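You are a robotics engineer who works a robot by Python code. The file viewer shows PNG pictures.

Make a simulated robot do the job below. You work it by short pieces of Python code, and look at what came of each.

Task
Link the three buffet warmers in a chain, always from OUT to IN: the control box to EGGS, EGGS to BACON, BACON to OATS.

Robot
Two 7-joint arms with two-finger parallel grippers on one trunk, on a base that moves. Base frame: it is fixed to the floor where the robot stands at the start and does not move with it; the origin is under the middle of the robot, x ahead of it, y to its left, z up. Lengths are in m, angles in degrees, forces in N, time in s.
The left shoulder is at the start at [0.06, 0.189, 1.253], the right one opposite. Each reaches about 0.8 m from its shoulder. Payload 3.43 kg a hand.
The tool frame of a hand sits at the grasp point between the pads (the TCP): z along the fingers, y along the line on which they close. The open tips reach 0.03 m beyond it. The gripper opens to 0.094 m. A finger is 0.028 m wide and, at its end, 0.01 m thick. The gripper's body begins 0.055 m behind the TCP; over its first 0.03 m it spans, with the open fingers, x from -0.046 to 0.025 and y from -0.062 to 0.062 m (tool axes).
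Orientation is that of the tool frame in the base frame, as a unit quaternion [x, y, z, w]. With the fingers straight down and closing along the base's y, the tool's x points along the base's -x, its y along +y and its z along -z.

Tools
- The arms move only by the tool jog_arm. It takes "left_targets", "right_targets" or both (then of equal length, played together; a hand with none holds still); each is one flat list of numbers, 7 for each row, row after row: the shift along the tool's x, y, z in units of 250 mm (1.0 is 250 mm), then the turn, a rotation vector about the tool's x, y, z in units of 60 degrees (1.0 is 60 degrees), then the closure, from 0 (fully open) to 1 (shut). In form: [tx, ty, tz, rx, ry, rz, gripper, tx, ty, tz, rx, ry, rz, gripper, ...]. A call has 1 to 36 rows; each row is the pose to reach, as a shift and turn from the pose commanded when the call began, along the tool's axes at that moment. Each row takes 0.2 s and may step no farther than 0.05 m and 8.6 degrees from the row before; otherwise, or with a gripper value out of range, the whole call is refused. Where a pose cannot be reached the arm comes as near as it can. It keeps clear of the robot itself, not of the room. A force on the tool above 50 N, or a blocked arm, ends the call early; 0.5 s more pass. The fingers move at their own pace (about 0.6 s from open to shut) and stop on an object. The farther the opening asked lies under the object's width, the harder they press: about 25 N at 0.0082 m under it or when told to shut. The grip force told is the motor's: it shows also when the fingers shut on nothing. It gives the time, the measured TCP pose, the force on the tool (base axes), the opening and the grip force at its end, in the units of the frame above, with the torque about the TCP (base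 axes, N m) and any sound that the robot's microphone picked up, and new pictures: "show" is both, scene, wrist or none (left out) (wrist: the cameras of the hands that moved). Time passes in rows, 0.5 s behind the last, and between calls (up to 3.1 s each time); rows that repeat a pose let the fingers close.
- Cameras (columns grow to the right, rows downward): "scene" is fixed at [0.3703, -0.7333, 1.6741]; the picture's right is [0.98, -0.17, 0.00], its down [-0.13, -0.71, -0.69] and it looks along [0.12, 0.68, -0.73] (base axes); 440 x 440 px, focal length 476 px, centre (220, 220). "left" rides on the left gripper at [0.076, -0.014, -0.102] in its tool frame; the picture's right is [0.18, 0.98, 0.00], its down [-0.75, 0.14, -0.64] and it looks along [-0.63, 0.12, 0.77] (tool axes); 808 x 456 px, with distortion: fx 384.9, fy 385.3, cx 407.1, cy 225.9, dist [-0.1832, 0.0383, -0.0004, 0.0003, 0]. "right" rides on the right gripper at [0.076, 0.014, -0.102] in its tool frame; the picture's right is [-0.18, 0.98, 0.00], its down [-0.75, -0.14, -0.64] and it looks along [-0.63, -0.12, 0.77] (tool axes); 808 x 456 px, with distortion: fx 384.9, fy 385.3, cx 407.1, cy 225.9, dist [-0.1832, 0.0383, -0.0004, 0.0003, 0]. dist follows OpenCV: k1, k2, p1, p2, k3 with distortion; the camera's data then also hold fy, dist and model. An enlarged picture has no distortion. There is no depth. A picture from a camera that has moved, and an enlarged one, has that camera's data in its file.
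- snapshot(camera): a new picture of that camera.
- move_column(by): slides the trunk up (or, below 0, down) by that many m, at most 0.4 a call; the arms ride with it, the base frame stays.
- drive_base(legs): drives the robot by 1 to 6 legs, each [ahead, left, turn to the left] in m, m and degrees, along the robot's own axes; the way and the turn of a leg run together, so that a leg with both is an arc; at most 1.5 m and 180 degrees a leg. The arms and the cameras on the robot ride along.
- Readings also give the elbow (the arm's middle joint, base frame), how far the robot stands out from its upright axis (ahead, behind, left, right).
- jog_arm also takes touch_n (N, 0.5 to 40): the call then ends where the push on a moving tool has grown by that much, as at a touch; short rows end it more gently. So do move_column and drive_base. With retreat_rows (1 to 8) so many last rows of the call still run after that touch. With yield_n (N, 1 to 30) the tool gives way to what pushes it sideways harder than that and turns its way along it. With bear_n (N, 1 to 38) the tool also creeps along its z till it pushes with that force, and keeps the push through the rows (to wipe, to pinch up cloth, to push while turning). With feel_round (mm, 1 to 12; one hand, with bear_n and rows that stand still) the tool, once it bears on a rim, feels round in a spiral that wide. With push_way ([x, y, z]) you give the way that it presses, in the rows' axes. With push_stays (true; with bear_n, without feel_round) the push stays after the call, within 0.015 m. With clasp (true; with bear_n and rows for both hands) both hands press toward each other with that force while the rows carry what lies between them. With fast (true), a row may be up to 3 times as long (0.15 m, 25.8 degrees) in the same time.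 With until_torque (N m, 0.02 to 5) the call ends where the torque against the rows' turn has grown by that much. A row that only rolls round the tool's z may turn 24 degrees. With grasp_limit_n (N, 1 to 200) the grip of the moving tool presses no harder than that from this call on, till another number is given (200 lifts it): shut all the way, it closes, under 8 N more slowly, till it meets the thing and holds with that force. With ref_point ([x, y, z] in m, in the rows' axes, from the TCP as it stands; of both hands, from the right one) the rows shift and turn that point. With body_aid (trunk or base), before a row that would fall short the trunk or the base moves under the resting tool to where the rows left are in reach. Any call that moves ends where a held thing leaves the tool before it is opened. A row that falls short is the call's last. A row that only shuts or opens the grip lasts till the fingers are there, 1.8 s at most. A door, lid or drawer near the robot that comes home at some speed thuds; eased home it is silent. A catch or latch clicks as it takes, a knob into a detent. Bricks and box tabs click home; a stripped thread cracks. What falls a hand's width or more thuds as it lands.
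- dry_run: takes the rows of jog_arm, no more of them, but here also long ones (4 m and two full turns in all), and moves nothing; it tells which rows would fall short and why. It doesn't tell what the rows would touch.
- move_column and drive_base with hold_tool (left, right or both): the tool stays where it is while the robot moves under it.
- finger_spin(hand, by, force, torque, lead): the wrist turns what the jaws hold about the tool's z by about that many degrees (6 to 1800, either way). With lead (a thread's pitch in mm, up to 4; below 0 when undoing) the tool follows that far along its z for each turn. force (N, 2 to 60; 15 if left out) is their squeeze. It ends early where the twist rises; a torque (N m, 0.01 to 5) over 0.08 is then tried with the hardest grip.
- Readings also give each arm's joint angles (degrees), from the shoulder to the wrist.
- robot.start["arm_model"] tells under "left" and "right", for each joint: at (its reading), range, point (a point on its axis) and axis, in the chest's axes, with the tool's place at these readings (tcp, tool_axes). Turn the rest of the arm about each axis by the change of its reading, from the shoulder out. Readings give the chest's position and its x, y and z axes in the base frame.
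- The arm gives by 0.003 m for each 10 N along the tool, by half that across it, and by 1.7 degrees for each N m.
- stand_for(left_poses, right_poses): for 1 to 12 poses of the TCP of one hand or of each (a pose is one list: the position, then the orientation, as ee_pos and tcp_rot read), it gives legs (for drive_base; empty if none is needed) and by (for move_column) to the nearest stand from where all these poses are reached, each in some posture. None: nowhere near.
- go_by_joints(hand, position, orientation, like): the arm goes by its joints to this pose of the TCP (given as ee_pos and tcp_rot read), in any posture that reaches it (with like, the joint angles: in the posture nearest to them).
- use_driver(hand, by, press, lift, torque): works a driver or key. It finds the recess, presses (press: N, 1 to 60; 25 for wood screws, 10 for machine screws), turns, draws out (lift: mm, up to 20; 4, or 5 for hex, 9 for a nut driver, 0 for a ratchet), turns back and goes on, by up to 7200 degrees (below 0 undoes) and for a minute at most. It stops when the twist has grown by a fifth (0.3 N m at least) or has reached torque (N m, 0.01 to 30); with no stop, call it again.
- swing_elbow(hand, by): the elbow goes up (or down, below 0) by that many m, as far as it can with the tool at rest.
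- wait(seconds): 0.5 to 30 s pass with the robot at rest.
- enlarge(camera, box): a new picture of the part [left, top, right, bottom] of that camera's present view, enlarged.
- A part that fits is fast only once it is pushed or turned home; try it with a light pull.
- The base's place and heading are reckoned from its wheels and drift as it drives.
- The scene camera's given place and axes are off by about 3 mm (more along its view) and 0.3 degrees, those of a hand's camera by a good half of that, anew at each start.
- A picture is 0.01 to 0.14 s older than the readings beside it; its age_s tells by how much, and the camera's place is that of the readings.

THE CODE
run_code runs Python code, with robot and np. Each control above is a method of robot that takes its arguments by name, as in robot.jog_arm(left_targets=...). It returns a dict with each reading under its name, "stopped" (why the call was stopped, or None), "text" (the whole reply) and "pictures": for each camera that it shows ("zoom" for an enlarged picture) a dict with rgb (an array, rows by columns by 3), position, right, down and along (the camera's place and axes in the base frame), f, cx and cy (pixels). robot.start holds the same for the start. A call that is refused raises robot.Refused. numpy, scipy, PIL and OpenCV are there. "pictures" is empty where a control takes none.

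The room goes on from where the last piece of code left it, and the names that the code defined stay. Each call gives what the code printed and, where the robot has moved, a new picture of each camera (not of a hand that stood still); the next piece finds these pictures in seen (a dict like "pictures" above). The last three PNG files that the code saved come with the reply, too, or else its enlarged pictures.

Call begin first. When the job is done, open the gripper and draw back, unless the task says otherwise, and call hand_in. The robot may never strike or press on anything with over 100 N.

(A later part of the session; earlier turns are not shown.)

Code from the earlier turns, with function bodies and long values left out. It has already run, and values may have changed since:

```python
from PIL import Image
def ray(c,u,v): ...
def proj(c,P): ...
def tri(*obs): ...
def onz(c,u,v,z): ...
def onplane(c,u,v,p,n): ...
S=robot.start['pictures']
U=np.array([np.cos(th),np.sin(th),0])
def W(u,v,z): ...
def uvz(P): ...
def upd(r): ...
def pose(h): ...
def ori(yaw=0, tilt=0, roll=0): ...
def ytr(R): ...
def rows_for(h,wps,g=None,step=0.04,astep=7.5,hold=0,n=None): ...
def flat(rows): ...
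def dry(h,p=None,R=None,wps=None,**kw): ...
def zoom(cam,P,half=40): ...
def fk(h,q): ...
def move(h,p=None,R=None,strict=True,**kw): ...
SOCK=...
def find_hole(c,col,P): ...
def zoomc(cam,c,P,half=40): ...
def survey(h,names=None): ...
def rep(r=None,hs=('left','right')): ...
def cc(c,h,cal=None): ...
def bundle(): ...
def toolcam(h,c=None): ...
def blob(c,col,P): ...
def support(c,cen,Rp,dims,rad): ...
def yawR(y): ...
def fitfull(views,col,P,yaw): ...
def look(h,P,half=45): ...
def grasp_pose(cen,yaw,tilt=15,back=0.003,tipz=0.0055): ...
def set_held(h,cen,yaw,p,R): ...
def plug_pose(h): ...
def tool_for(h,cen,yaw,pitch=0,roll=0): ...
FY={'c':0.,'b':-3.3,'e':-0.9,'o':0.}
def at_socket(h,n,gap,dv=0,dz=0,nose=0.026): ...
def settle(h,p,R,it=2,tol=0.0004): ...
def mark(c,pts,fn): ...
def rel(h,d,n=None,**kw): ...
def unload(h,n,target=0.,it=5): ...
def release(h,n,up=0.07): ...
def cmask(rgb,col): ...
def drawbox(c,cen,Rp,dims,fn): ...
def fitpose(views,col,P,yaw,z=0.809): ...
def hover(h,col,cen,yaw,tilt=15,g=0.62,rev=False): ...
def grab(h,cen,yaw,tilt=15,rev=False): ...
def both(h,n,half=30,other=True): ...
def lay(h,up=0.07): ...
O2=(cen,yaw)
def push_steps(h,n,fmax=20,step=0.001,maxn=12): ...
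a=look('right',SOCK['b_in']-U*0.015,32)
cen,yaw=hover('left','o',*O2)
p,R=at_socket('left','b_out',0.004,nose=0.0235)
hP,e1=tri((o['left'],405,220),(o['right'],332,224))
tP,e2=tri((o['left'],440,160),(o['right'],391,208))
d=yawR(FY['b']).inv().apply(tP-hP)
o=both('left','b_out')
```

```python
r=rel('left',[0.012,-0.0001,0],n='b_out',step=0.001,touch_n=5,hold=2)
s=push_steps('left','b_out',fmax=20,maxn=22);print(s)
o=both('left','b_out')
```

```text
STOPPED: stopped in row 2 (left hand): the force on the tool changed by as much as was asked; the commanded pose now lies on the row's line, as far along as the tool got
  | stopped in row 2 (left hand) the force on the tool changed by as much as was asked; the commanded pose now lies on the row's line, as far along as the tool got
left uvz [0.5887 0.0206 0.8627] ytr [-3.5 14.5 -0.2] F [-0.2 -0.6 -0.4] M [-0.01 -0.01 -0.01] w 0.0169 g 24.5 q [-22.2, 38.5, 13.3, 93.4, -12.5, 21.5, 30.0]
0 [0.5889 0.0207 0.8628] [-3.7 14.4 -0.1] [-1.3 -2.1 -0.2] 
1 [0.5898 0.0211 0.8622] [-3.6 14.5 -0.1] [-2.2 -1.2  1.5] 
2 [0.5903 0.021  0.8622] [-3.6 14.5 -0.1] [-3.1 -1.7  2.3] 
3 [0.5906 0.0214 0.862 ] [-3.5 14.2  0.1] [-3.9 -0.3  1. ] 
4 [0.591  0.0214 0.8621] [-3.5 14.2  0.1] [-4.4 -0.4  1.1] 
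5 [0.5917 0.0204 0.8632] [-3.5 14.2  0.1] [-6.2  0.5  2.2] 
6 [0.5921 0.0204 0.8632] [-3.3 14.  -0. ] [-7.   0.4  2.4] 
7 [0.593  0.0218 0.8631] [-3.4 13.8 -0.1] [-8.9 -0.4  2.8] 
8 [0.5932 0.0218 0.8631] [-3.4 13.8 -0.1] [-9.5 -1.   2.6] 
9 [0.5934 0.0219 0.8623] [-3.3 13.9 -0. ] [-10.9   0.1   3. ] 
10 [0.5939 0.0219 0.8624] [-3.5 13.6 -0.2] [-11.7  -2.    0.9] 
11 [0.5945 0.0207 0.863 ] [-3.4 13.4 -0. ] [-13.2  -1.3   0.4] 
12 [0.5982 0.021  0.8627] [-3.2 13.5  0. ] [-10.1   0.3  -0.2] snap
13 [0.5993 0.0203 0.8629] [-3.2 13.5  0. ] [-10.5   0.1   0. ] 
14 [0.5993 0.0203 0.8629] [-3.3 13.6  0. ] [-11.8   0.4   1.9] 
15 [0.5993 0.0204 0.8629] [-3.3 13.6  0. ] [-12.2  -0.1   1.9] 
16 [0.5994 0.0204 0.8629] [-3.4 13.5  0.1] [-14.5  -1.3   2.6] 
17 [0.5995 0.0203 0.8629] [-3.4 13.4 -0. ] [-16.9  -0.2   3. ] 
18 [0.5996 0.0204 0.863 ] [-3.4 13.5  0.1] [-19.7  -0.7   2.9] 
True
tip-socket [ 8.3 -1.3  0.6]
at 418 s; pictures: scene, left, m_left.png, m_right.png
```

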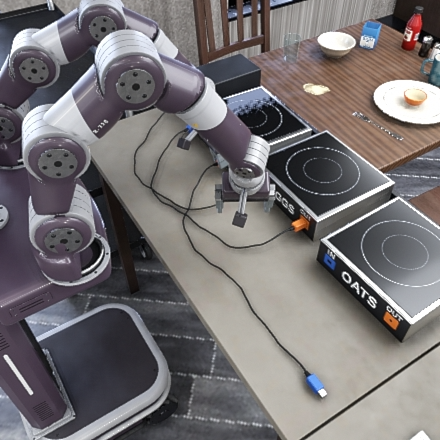

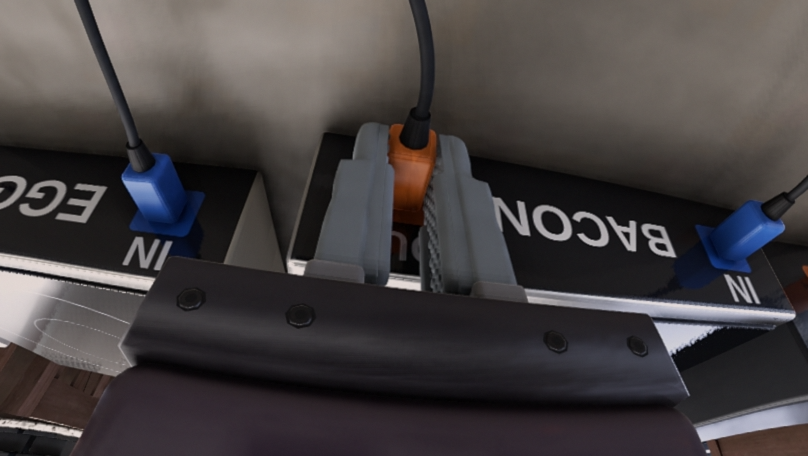

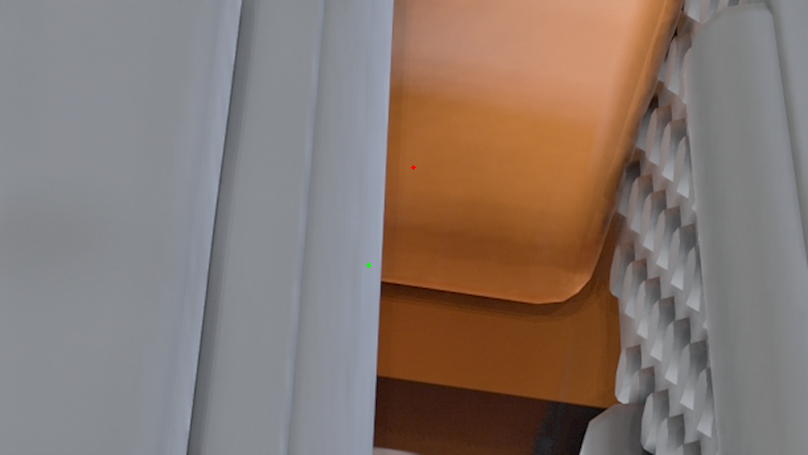

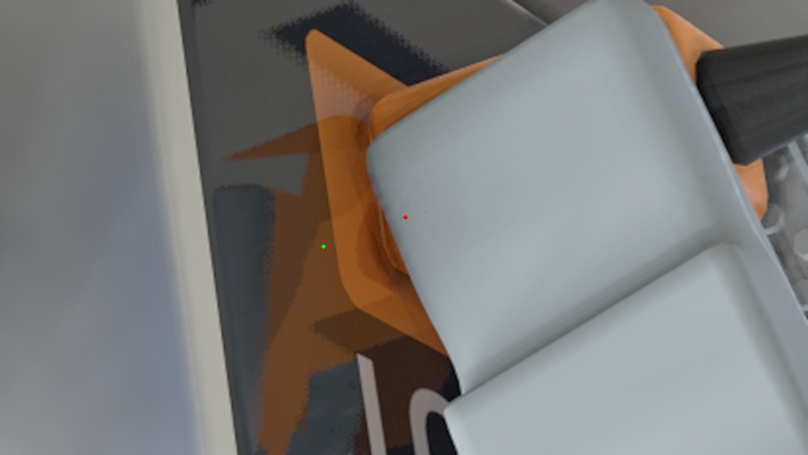

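```python
unload('left','b_out',target=2.5,it=4)
unload('left','b_out',it=3)
release('left','b_out')
a=look('right',SOCK['b_out']-U*0.015,32);Image.fromarray(a['rgb']).save('seat.png')
move('left',W(.47,.12,.95),ori(-20,10),quiet=True)
move('right',wps=[(W(.52,-.35,.95),ori(20,12)),(W(.53,-.47,.95),ori(0,12))],g=0.,hold=2)
co=cc(robot.enlarge(camera='right',box=[150,60,660,340])['pictures']['zoom'],'right');Image.fromarray(co['rgb']).save('oats.png')
```

```text
F [-19.7  -0.5   2.9] [0.5996 0.0204 0.863 ]
  F [-9.5  0.8 -0.2] [0.5994 0.0204 0.8628]
  F [ 1.1  2.  -2.3] [0.5992 0.0203 0.8625]
  F [ 2.3  2.  -2.3] [0.5992 0.0203 0.8625]
  F [ 3.  -0.6 -2.4] [0.5991 0.0205 0.8625]
  F [-0.1 -0.1  0.1] [0.5991 0.0205 0.8625]
left uvz [0.5683 0.0233 0.9327] ytr [-3.4 14.3 -0.2] F [-0.   0.4  0.1] M [ 0.02 -0.02 -0.02] w 0.0359 g 0.1 q [-23.1, 28.2, 11.2, 98.6, -9.9, 28.6, 28.0]
right uvz [ 0.53   -0.4714  0.9515] ytr [-0.3 11.9 -0.1] F [ 0.1 -0.6  0. ] M [ 0.02  0.02 -0.03] w 0.0937 g 0.1 q [38.9, 29.6, 15.0, 84.3, 11.0, 42.1, -46.4]
at 431 s; pictures: scene, right, left, seat.png, oats.png
```

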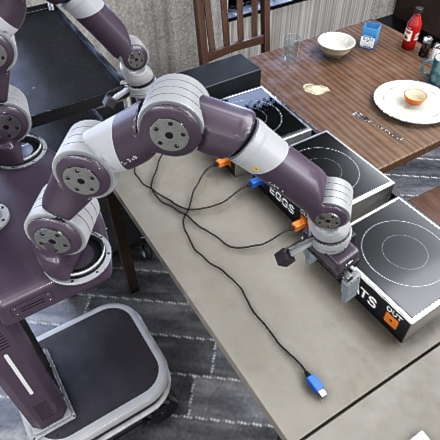

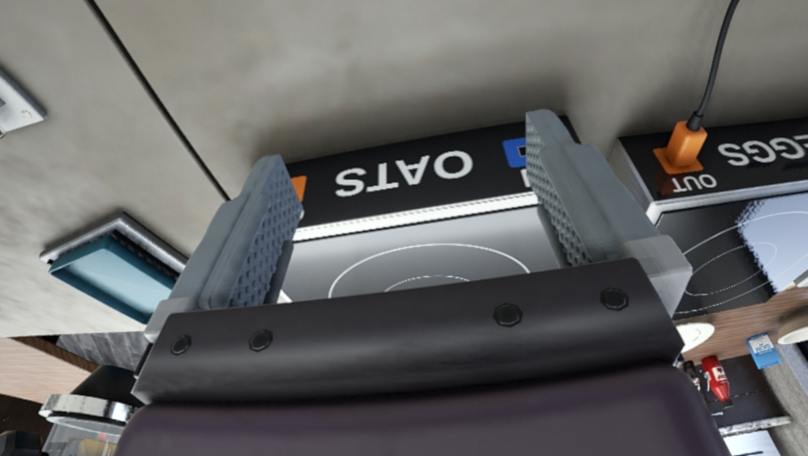

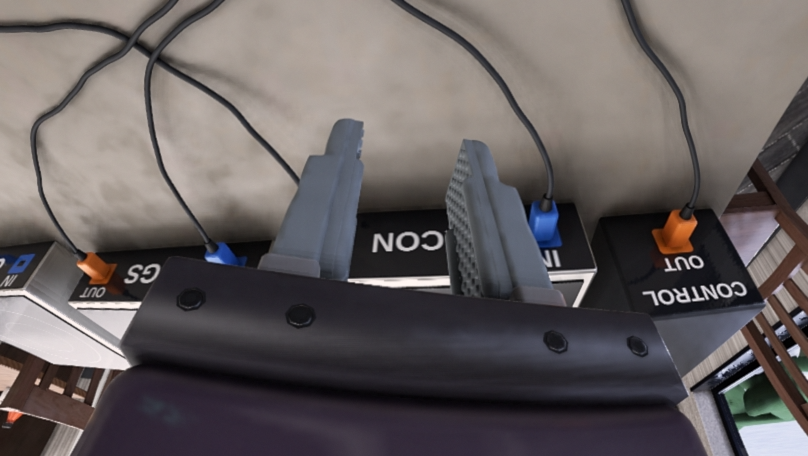

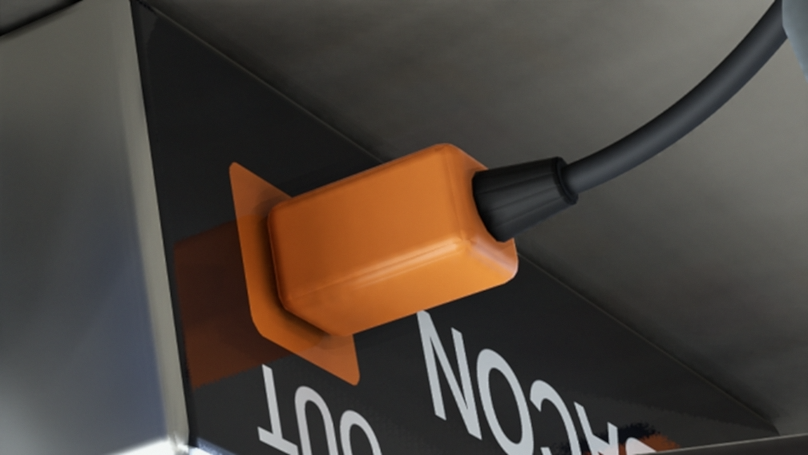

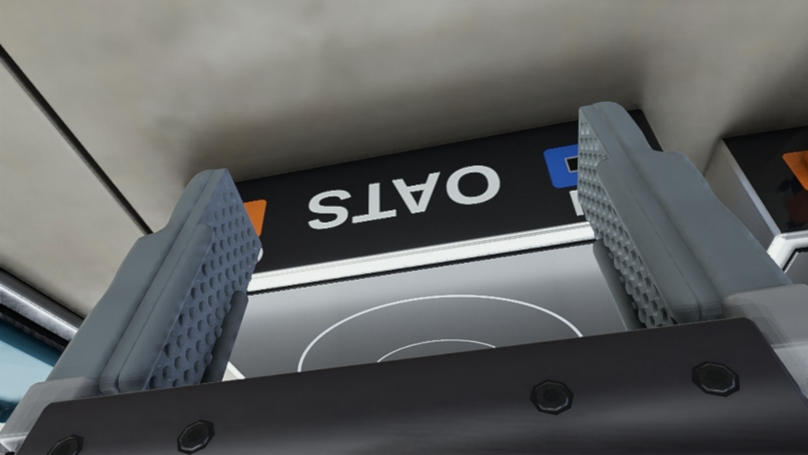

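```python
hd=[]
for (a,b,z) in [((236,182),(577,120),.803),((254,274),(588,221),.874)]:
    A,Bq=uvz(onz(co,*a,z)),uvz(onz(co,*b,z));hd.append(-np.degrees(np.arctan2(Bq[0]-A[0],Bq[1]-A[1])));print(A,Bq,hd[-1])
FY['o']=float(np.mean(hd))
Pb=onz(seen['scene'],316,385,.812);print(uvz(Pb))
move('right',wps=[(W(.47,-.50,.93),ori(-45,10)),(W(.44,-.54,.92),ori(-85,12))],g=0.5,hold=2)
cen,yaw=fitpose([look('right',Pb,80)],'b',Pb,-88)
cen,yaw=hover('right','b',cen,yaw)
```

```text
[ 0.6243 -0.5807  0.803 ] [ 0.6213 -0.3901  0.803 ] 0.8946394433665664
[ 0.6236 -0.5592  0.874 ] [ 0.6209 -0.4017  0.874 ] 0.9759440318458182
[ 0.4235 -0.5864  0.812 ]
right uvz [ 0.4405 -0.5415  0.9197] ytr [-84.6  11.8   0.2] F [ 0.1  0.1 -0.1] M [-0.01 -0.04  0.01] w 0.0466 g 0.1 q [46.0, 27.9, 19.4, 88.6, -12.7, 35.2, 48.2]
cen [ 0.4217 -0.5879  0.8089] yaw -91.3 rms 0.20
cen [ 0.421  -0.5888  0.809 ] yaw -91.2 rms 0.05
at 437 s; pictures: scene, right, hover.png
```

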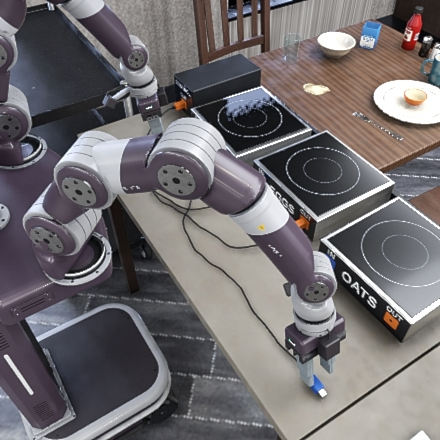

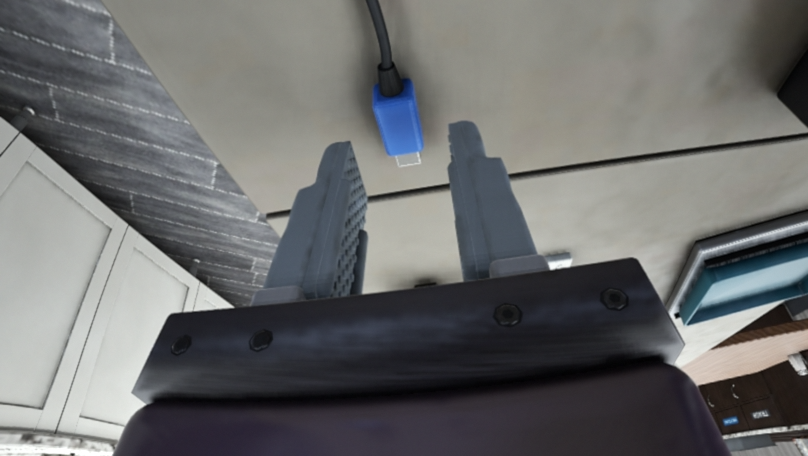

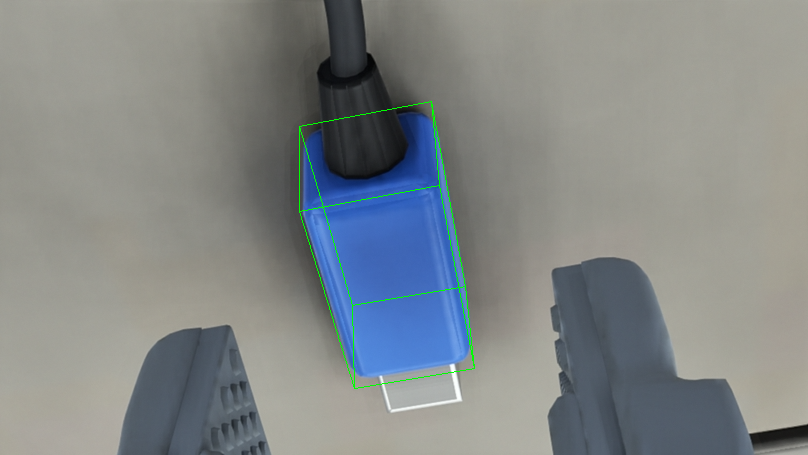

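```python
grab('right',cen,yaw)
rel('right',[0.003,0.0,0.03],step=0.008,quiet=True)
move('right',wps=[(W(.50,-.50,.87),ori(-45,15)),(W(.555,-.40,.865),ori(1,15))],step=0.012,astep=4,hold=1)
move('left',wps=[(W(.50,-.03,.945),ori(-45,17)),(W(.515,-.155,.935),ori(-62,22))],g=0.0,step=0.03,astep=6,hold=2)
p,R=at_socket('right','o_in',0.005,nose=0.0275);print(uvz(p),ytr(R));settle('right',p,R,it=0)
o=both('right','o_in')
```

```text
right uvz [ 0.4202 -0.579   0.8351] ytr [-91.   15.   -0.2] F [ 0.4  0.  -0.2] M [-0.   -0.01  0.01] w 0.0306 g 0.1 q [49.8, 38.2, 24.6, 82.3, -23.7, 25.5, 61.6]
right uvz [ 0.4203 -0.5793  0.8348] ytr [-91.   14.9  -0.3] F [ 0.4 -0.   0.2] M [0.   0.   0.04] w 0.017 g 24.8 q [49.8, 38.3, 24.5, 82.2, -23.5, 25.6, 61.5]
held [-0.0025  0.      0.0274]
right uvz [ 0.5545 -0.3997  0.8648] ytr [ 0.8 15.2  0.2] F [ 0.8 -0.2  0.1] M [0.02 0.   0.  ] w 0.017 g 24.9 q [30.3, 30.9, 25.5, 88.3, 20.3, 23.5, -49.0]
left uvz [ 0.5149 -0.1535  0.9367] ytr [-61.8  21.9  -0. ] F [ 0.3 -0.1  0.2] M [ 0.01 -0.02 -0.02] w 0.0938 g 0.1 q [-38.9, 31.2, 13.2, 90.5, 19.3, 25.7, -38.8]
[ 0.5784 -0.3974  0.8614] [ 0.9353 14.9148 -0.2694]
right uvz [ 0.5782 -0.3974  0.8609] ytr [ 1.3 15.2 -0.4] F [0.4 0.3 0.1] M [0.02 0.02 0.01] w 0.017 g 25.5 q [28.1, 34.8, 23.4, 84.2, 16.9, 24.8, -44.2]
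tip-socket [-5.1  0.1 -0.3]
at 451 s; pictures: scene, right, left, m_right.png, m_left.png
```

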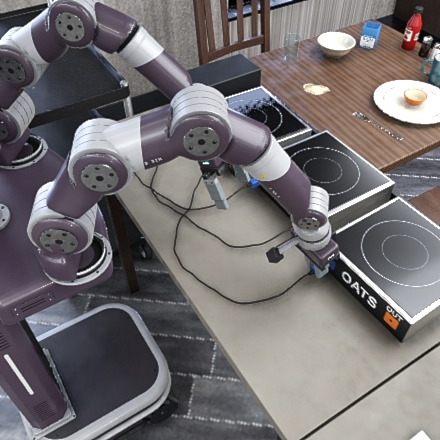

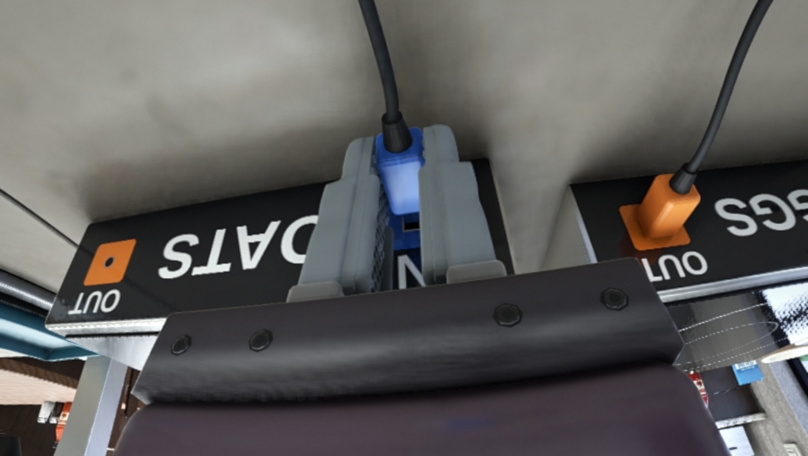

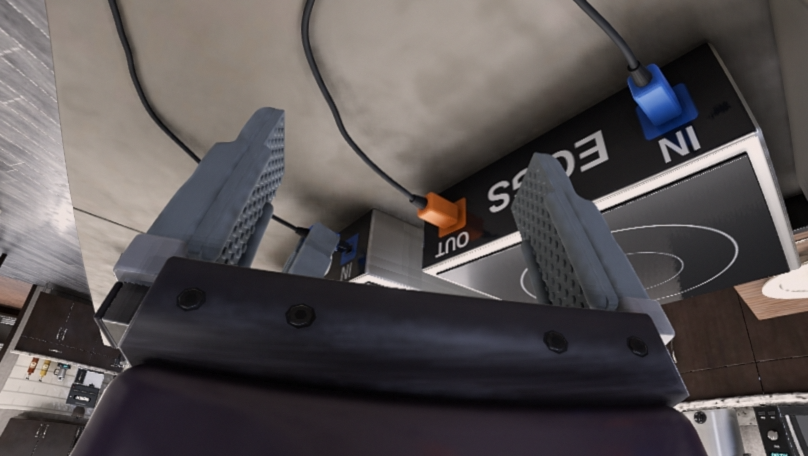

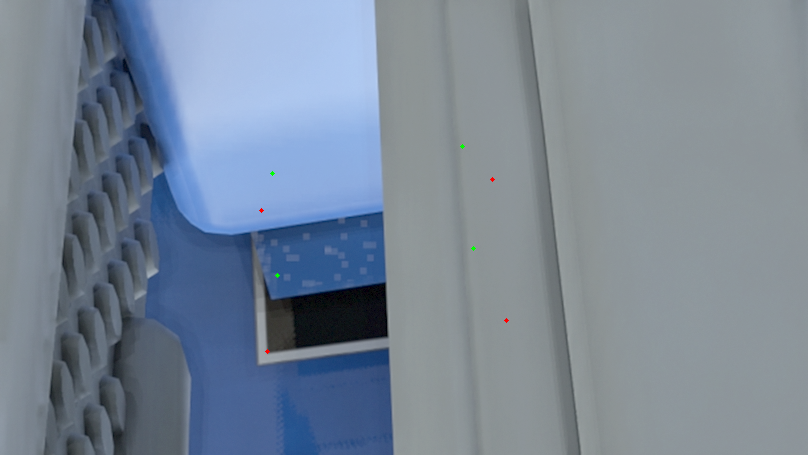

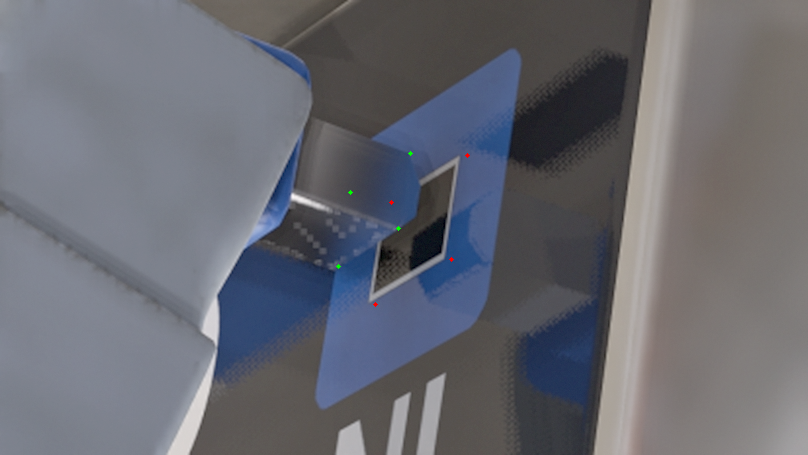

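```python
hP,e1=tri((o['right'],258,365),(o['left'],369,302));tP,e2=tri((o['right'],271,300),(o['left'],331,269))
d=yawR(FY['o']).inv().apply(tP-hP);print(e1,e2,d*1000)
rel('right',[-d[0]-0.0025,0.0014-d[1],-0.0014-d[2]],n='o_in',step=0.002,hold=3)
r=rel('right',[0.012,0,0],n='o_in',step=0.001,touch_n=5,hold=2)
o=both('right','o_in')
```

```text
[0.0006, 0.0006] [0.0007, 0.0007] [-5.1108  1.7169 -1.08  ]
right uvz [ 0.5807 -0.3981  0.861 ] ytr [ 1.3 15.2 -0.4] F [-0.5  0.1 -0.4] M [-0.02 -0.    0.02] w 0.017 g 24.8 q [28.1, 35.2, 23.1, 83.8, 16.6, 25.3, -43.8]
STOPPED: stopped in row 10 (right hand): the force on the tool changed by as much as was asked; the commanded pose now lies on the row's line, as far along as the tool got
  | stopped in row 10 (right hand) the force on the tool changed by as much as was asked; the commanded pose now lies on the row's line, as far along as the tool got
right uvz [ 0.5868 -0.3979  0.8603] ytr [ 1.3 15.1 -0.3] F [ 2.2  0.9 -0.1] M [ 0.04 -0.09  0.05] w 0.017 g 25.1 q [27.7, 36.4, 22.5, 82.4, 16.2, 26.1, -43.0]
tip-socket [ 3.4 -0.4 -1. ]
at 455 s; pictures: scene, right, m_right.png, m_left.png
```

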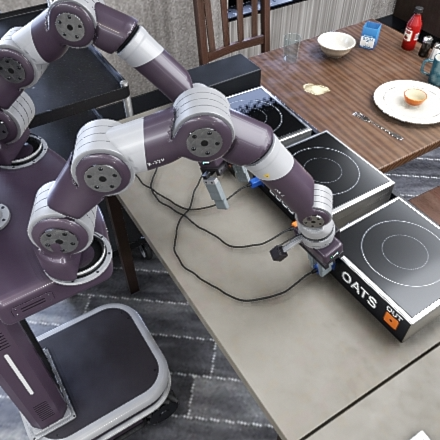

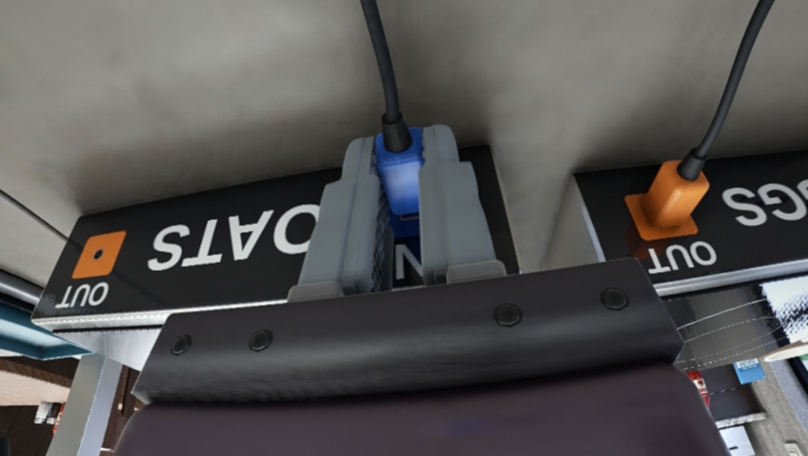

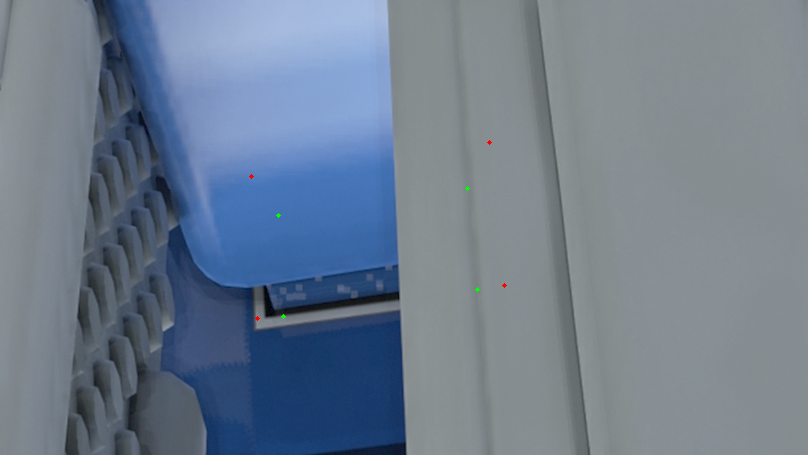

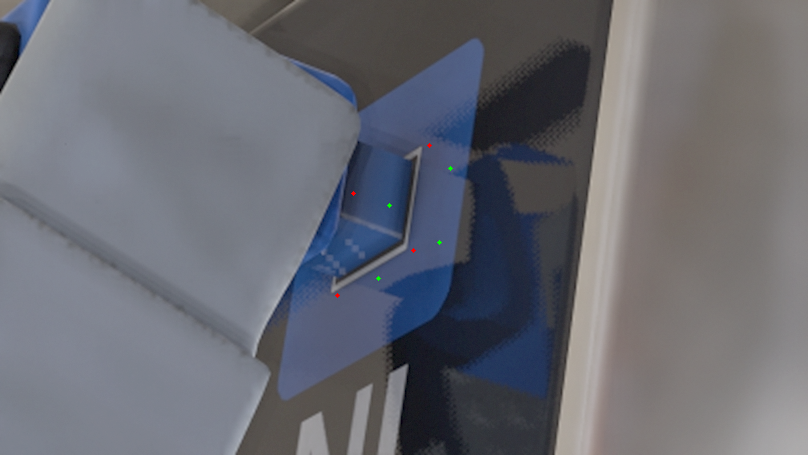

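```python
s=push_steps('right','o_in',fmax=20,maxn=24);print(s)
assert s
unload('right','o_in',target=2.5,it=4)
unload('right','o_in',it=3)
release('right','o_in')
a=look('left',SOCK['o_in']-U*0.015,32);b=look('right',SOCK['o_in']-U*0.015,50)
```

```text
0 [ 0.5869 -0.3978  0.8603] [ 1.3 15.  -0.3] [-0.9 -1.   0.8] 
1 [ 0.5872 -0.3977  0.8604] [ 1.2 14.9 -0.3] [-3.2 -0.2  1. ] 
2 [ 0.5874 -0.3978  0.8604] [ 1.2 14.9 -0.3] [-4.  -0.3  1.3] 
3 [ 0.5877 -0.398   0.8613] [ 1.3 14.8 -0.2] [-5.1  0.4  1.6] 
4 [ 0.5882 -0.3979  0.8613] [ 1.1 14.8 -0.4] [-6.7 -0.6  1.5] 
5 [ 0.59   -0.3981  0.86  ] [ 1.2 14.6 -0.3] [-8.9 -0.7  2.2] 
6 [ 0.5901 -0.3981  0.86  ] [ 1.2 14.5 -0.2] [-9.3  0.2  2.4] 
7 [ 0.5911 -0.3977  0.8598] [ 1.1 14.5 -0.2] [-10.8  -1.2   3.4] 
8 [ 0.5914 -0.3977  0.8599] [ 1.1 14.3 -0.2] [-11.   -1.5   1.2] 
9 [ 0.5911 -0.3985  0.8605] [ 1.3 14.3 -0.1] [-12.4  -0.3   1.5] 
10 [ 0.5941 -0.3987  0.861 ] [ 1.4 14.3 -0.1] [-9.9  0.6  0.9] 
11 [ 0.596  -0.3989  0.8596] [ 1.3 14.4 -0.2] [-10.    0.7   1. ] snap
12 [ 0.596  -0.3989  0.8596] [ 1.1 14.3 -0.3] [-11.7  -1.    0.7] 
13 [ 0.5962 -0.3988  0.8597] [ 1.1 14.2 -0.1] [-13.6  -0.7   0.6] 
14 [ 0.5962 -0.3989  0.8597] [ 1.1 14.1 -0.1] [-15.2   0.9   0.7] 
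15 [ 0.5963 -0.3988  0.8597] [ 1.1 14.1 -0.1] [-18.5   0.6   2.9] 
True
  F [-19.1   0.4   3.1] [ 0.5963 -0.3988  0.8597]
  F [-8.1  0.6  1.2] [ 0.5961 -0.3989  0.8596]
  F [-0.2  0.5 -1.3] [ 0.5959 -0.3988  0.8594]
  F [ 3.3  2.  -2. ] [ 0.5958 -0.399   0.8593]
  F [ 3.6  2.8 -2.7] [ 0.5957 -0.3989  0.8593]
  F [2.4 0.6 0.2] [ 0.5956 -0.3988  0.8592]
  F [-1.3 -1.6  1.2] [ 0.5956 -0.3988  0.8592]
right uvz [ 0.5653 -0.3979  0.9309] ytr [ 1.2 15.  -0.2] F [ 0.1  0.6 -0.1] M [ 0.01  0.01 -0.03] w 0.0358 g 0.1 q [29.1, 25.9, 20.5, 88.3, 13.4, 32.8, -40.9]
at 480 s; pictures: scene, right, 641_zoom.png, 643_zoom.png
```

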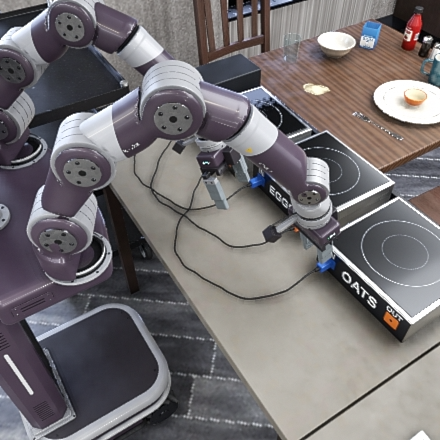

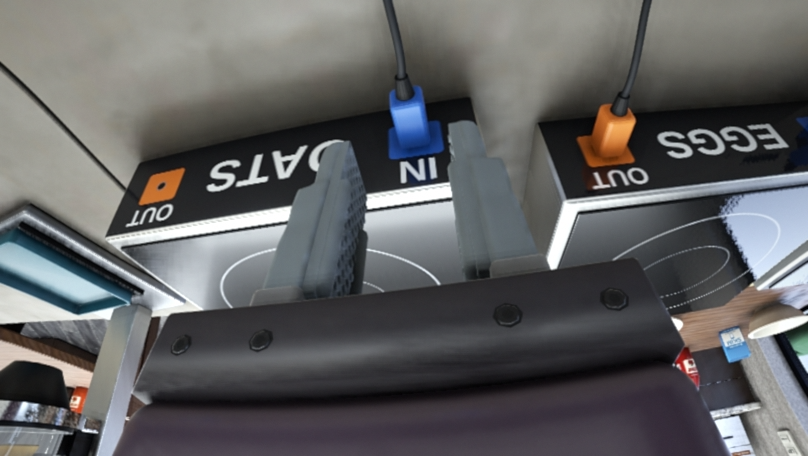

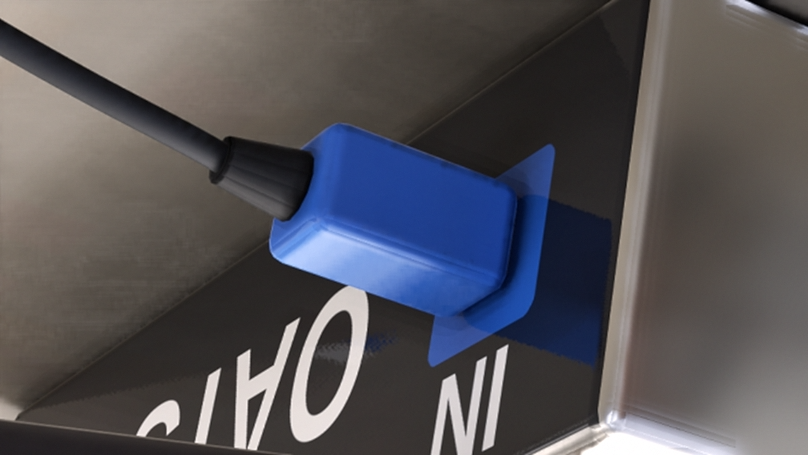

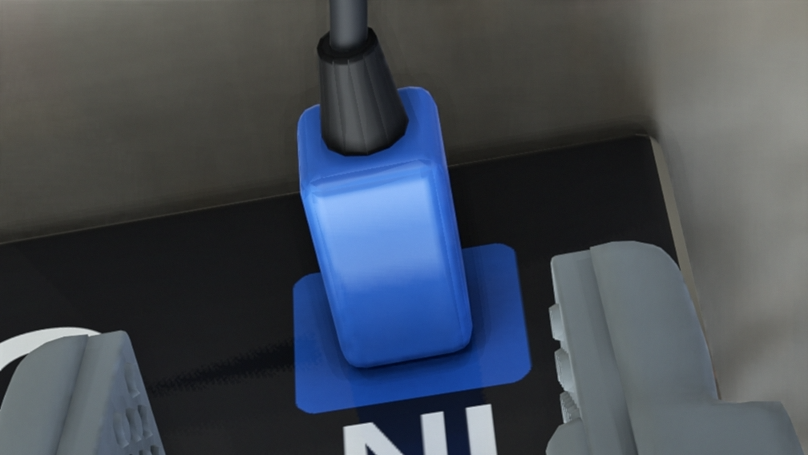

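```python
move('left',wps=[(W(.48,.0,.95),ori(-30,12)),(W(.44,.20,.96),ori(0,10))],g=0.,quiet=True)
move('right',W(.44,-.25,.96),ori(0,10),g=0.,quiet=True)
r=upd(robot.move_column(by=0.12))
r=upd(robot.drive_base(legs=[[-0.15,0,0]]));rep(r)
r=upd(robot.wait(seconds=3))
s=robot.snapshot(camera='scene')['pictures']['scene']
Image.fromarray(np.hstack([S['scene']['rgb'],s['rgb']])).resize((1320,660),Image.LANCZOS).save('cmp.png')
z=robot.enlarge(camera='scene',box=[115,75,355,315])['pictures']['zoom'];Image.fromarray(z['rgb']).resize((880,880),Image.LANCZOS).save('final.png')
```

```text
left uvz [0.2918 0.2022 1.0776] ytr [-0.  10.   0.1] F [ 0.5 -0.  -0.9] M [-0.01  0.03 -0.02] w 0.0938 g 0.0 q [3.2, 0.5, 17.8, 127.9, 1.6, 23.6, -4.6]
right uvz [ 0.2926 -0.2495  1.0792] ytr [-0.   9.9 -0.1] F [-0.3 -0.4 -0.5] M [0.   0.01 0.01] w 0.094 g 0.2 q [12.6, -2.9, 24.7, 122.3, 4.7, 26.1, -16.6]
at 491 s; pictures: scene, right, left, cmp.png, final.png
```

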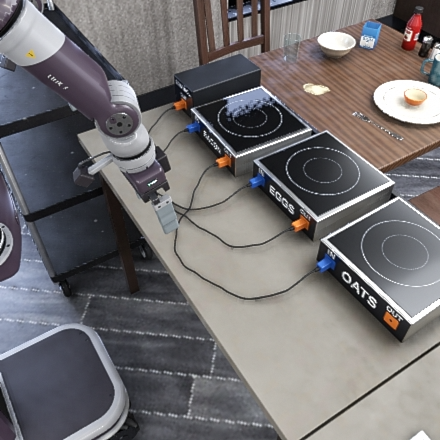

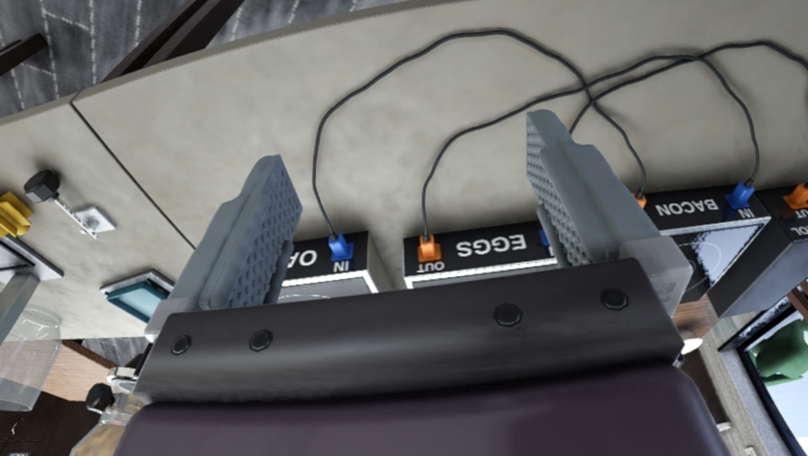

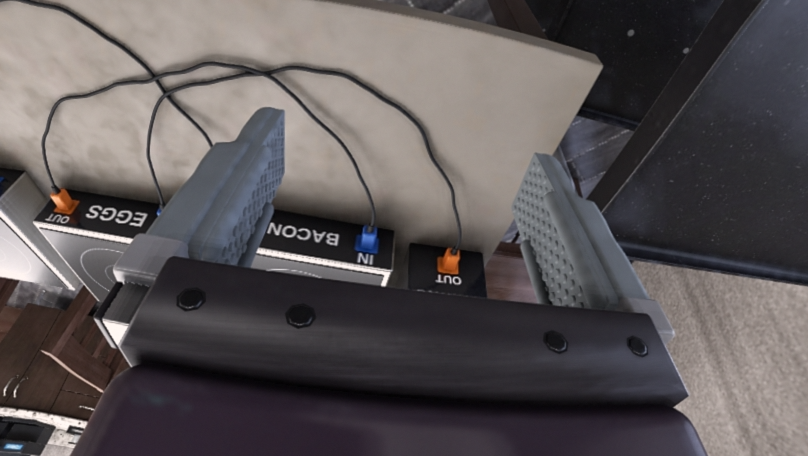

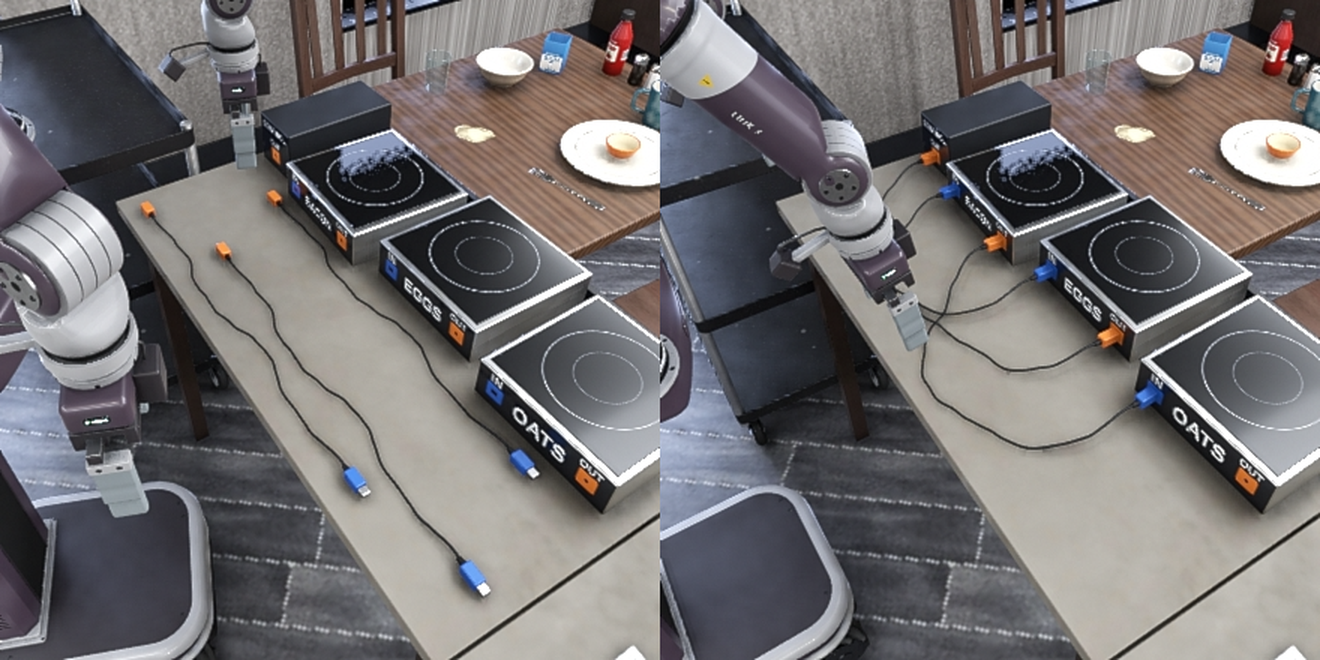

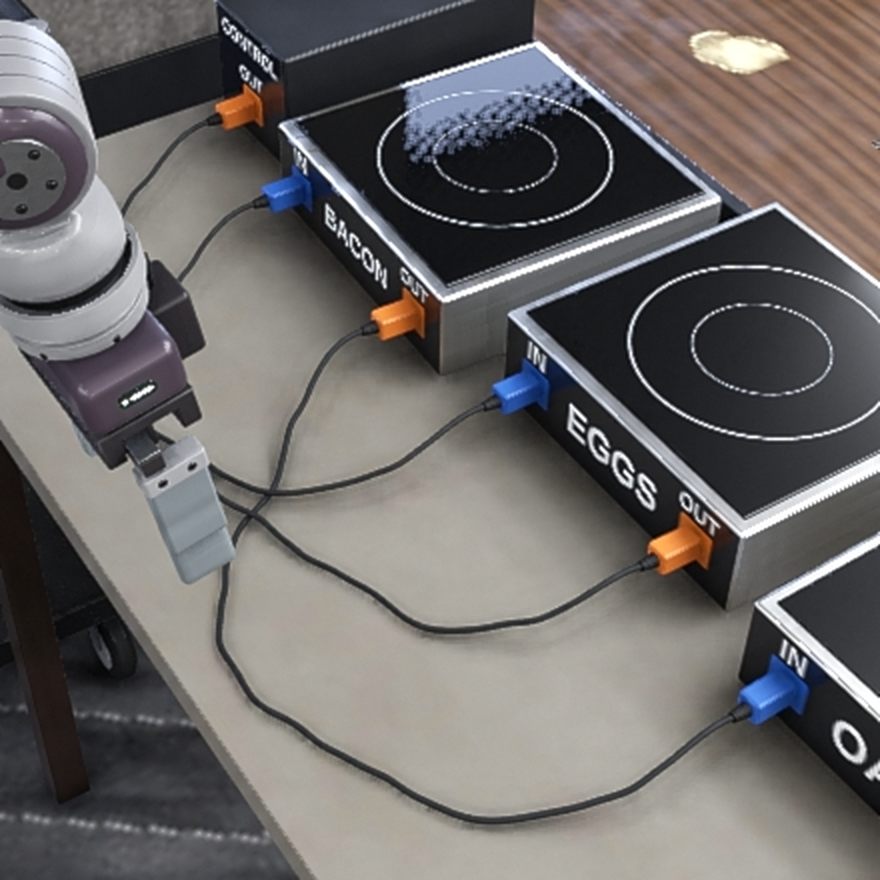

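Request:
hand_in()

```text
Handed in.
```

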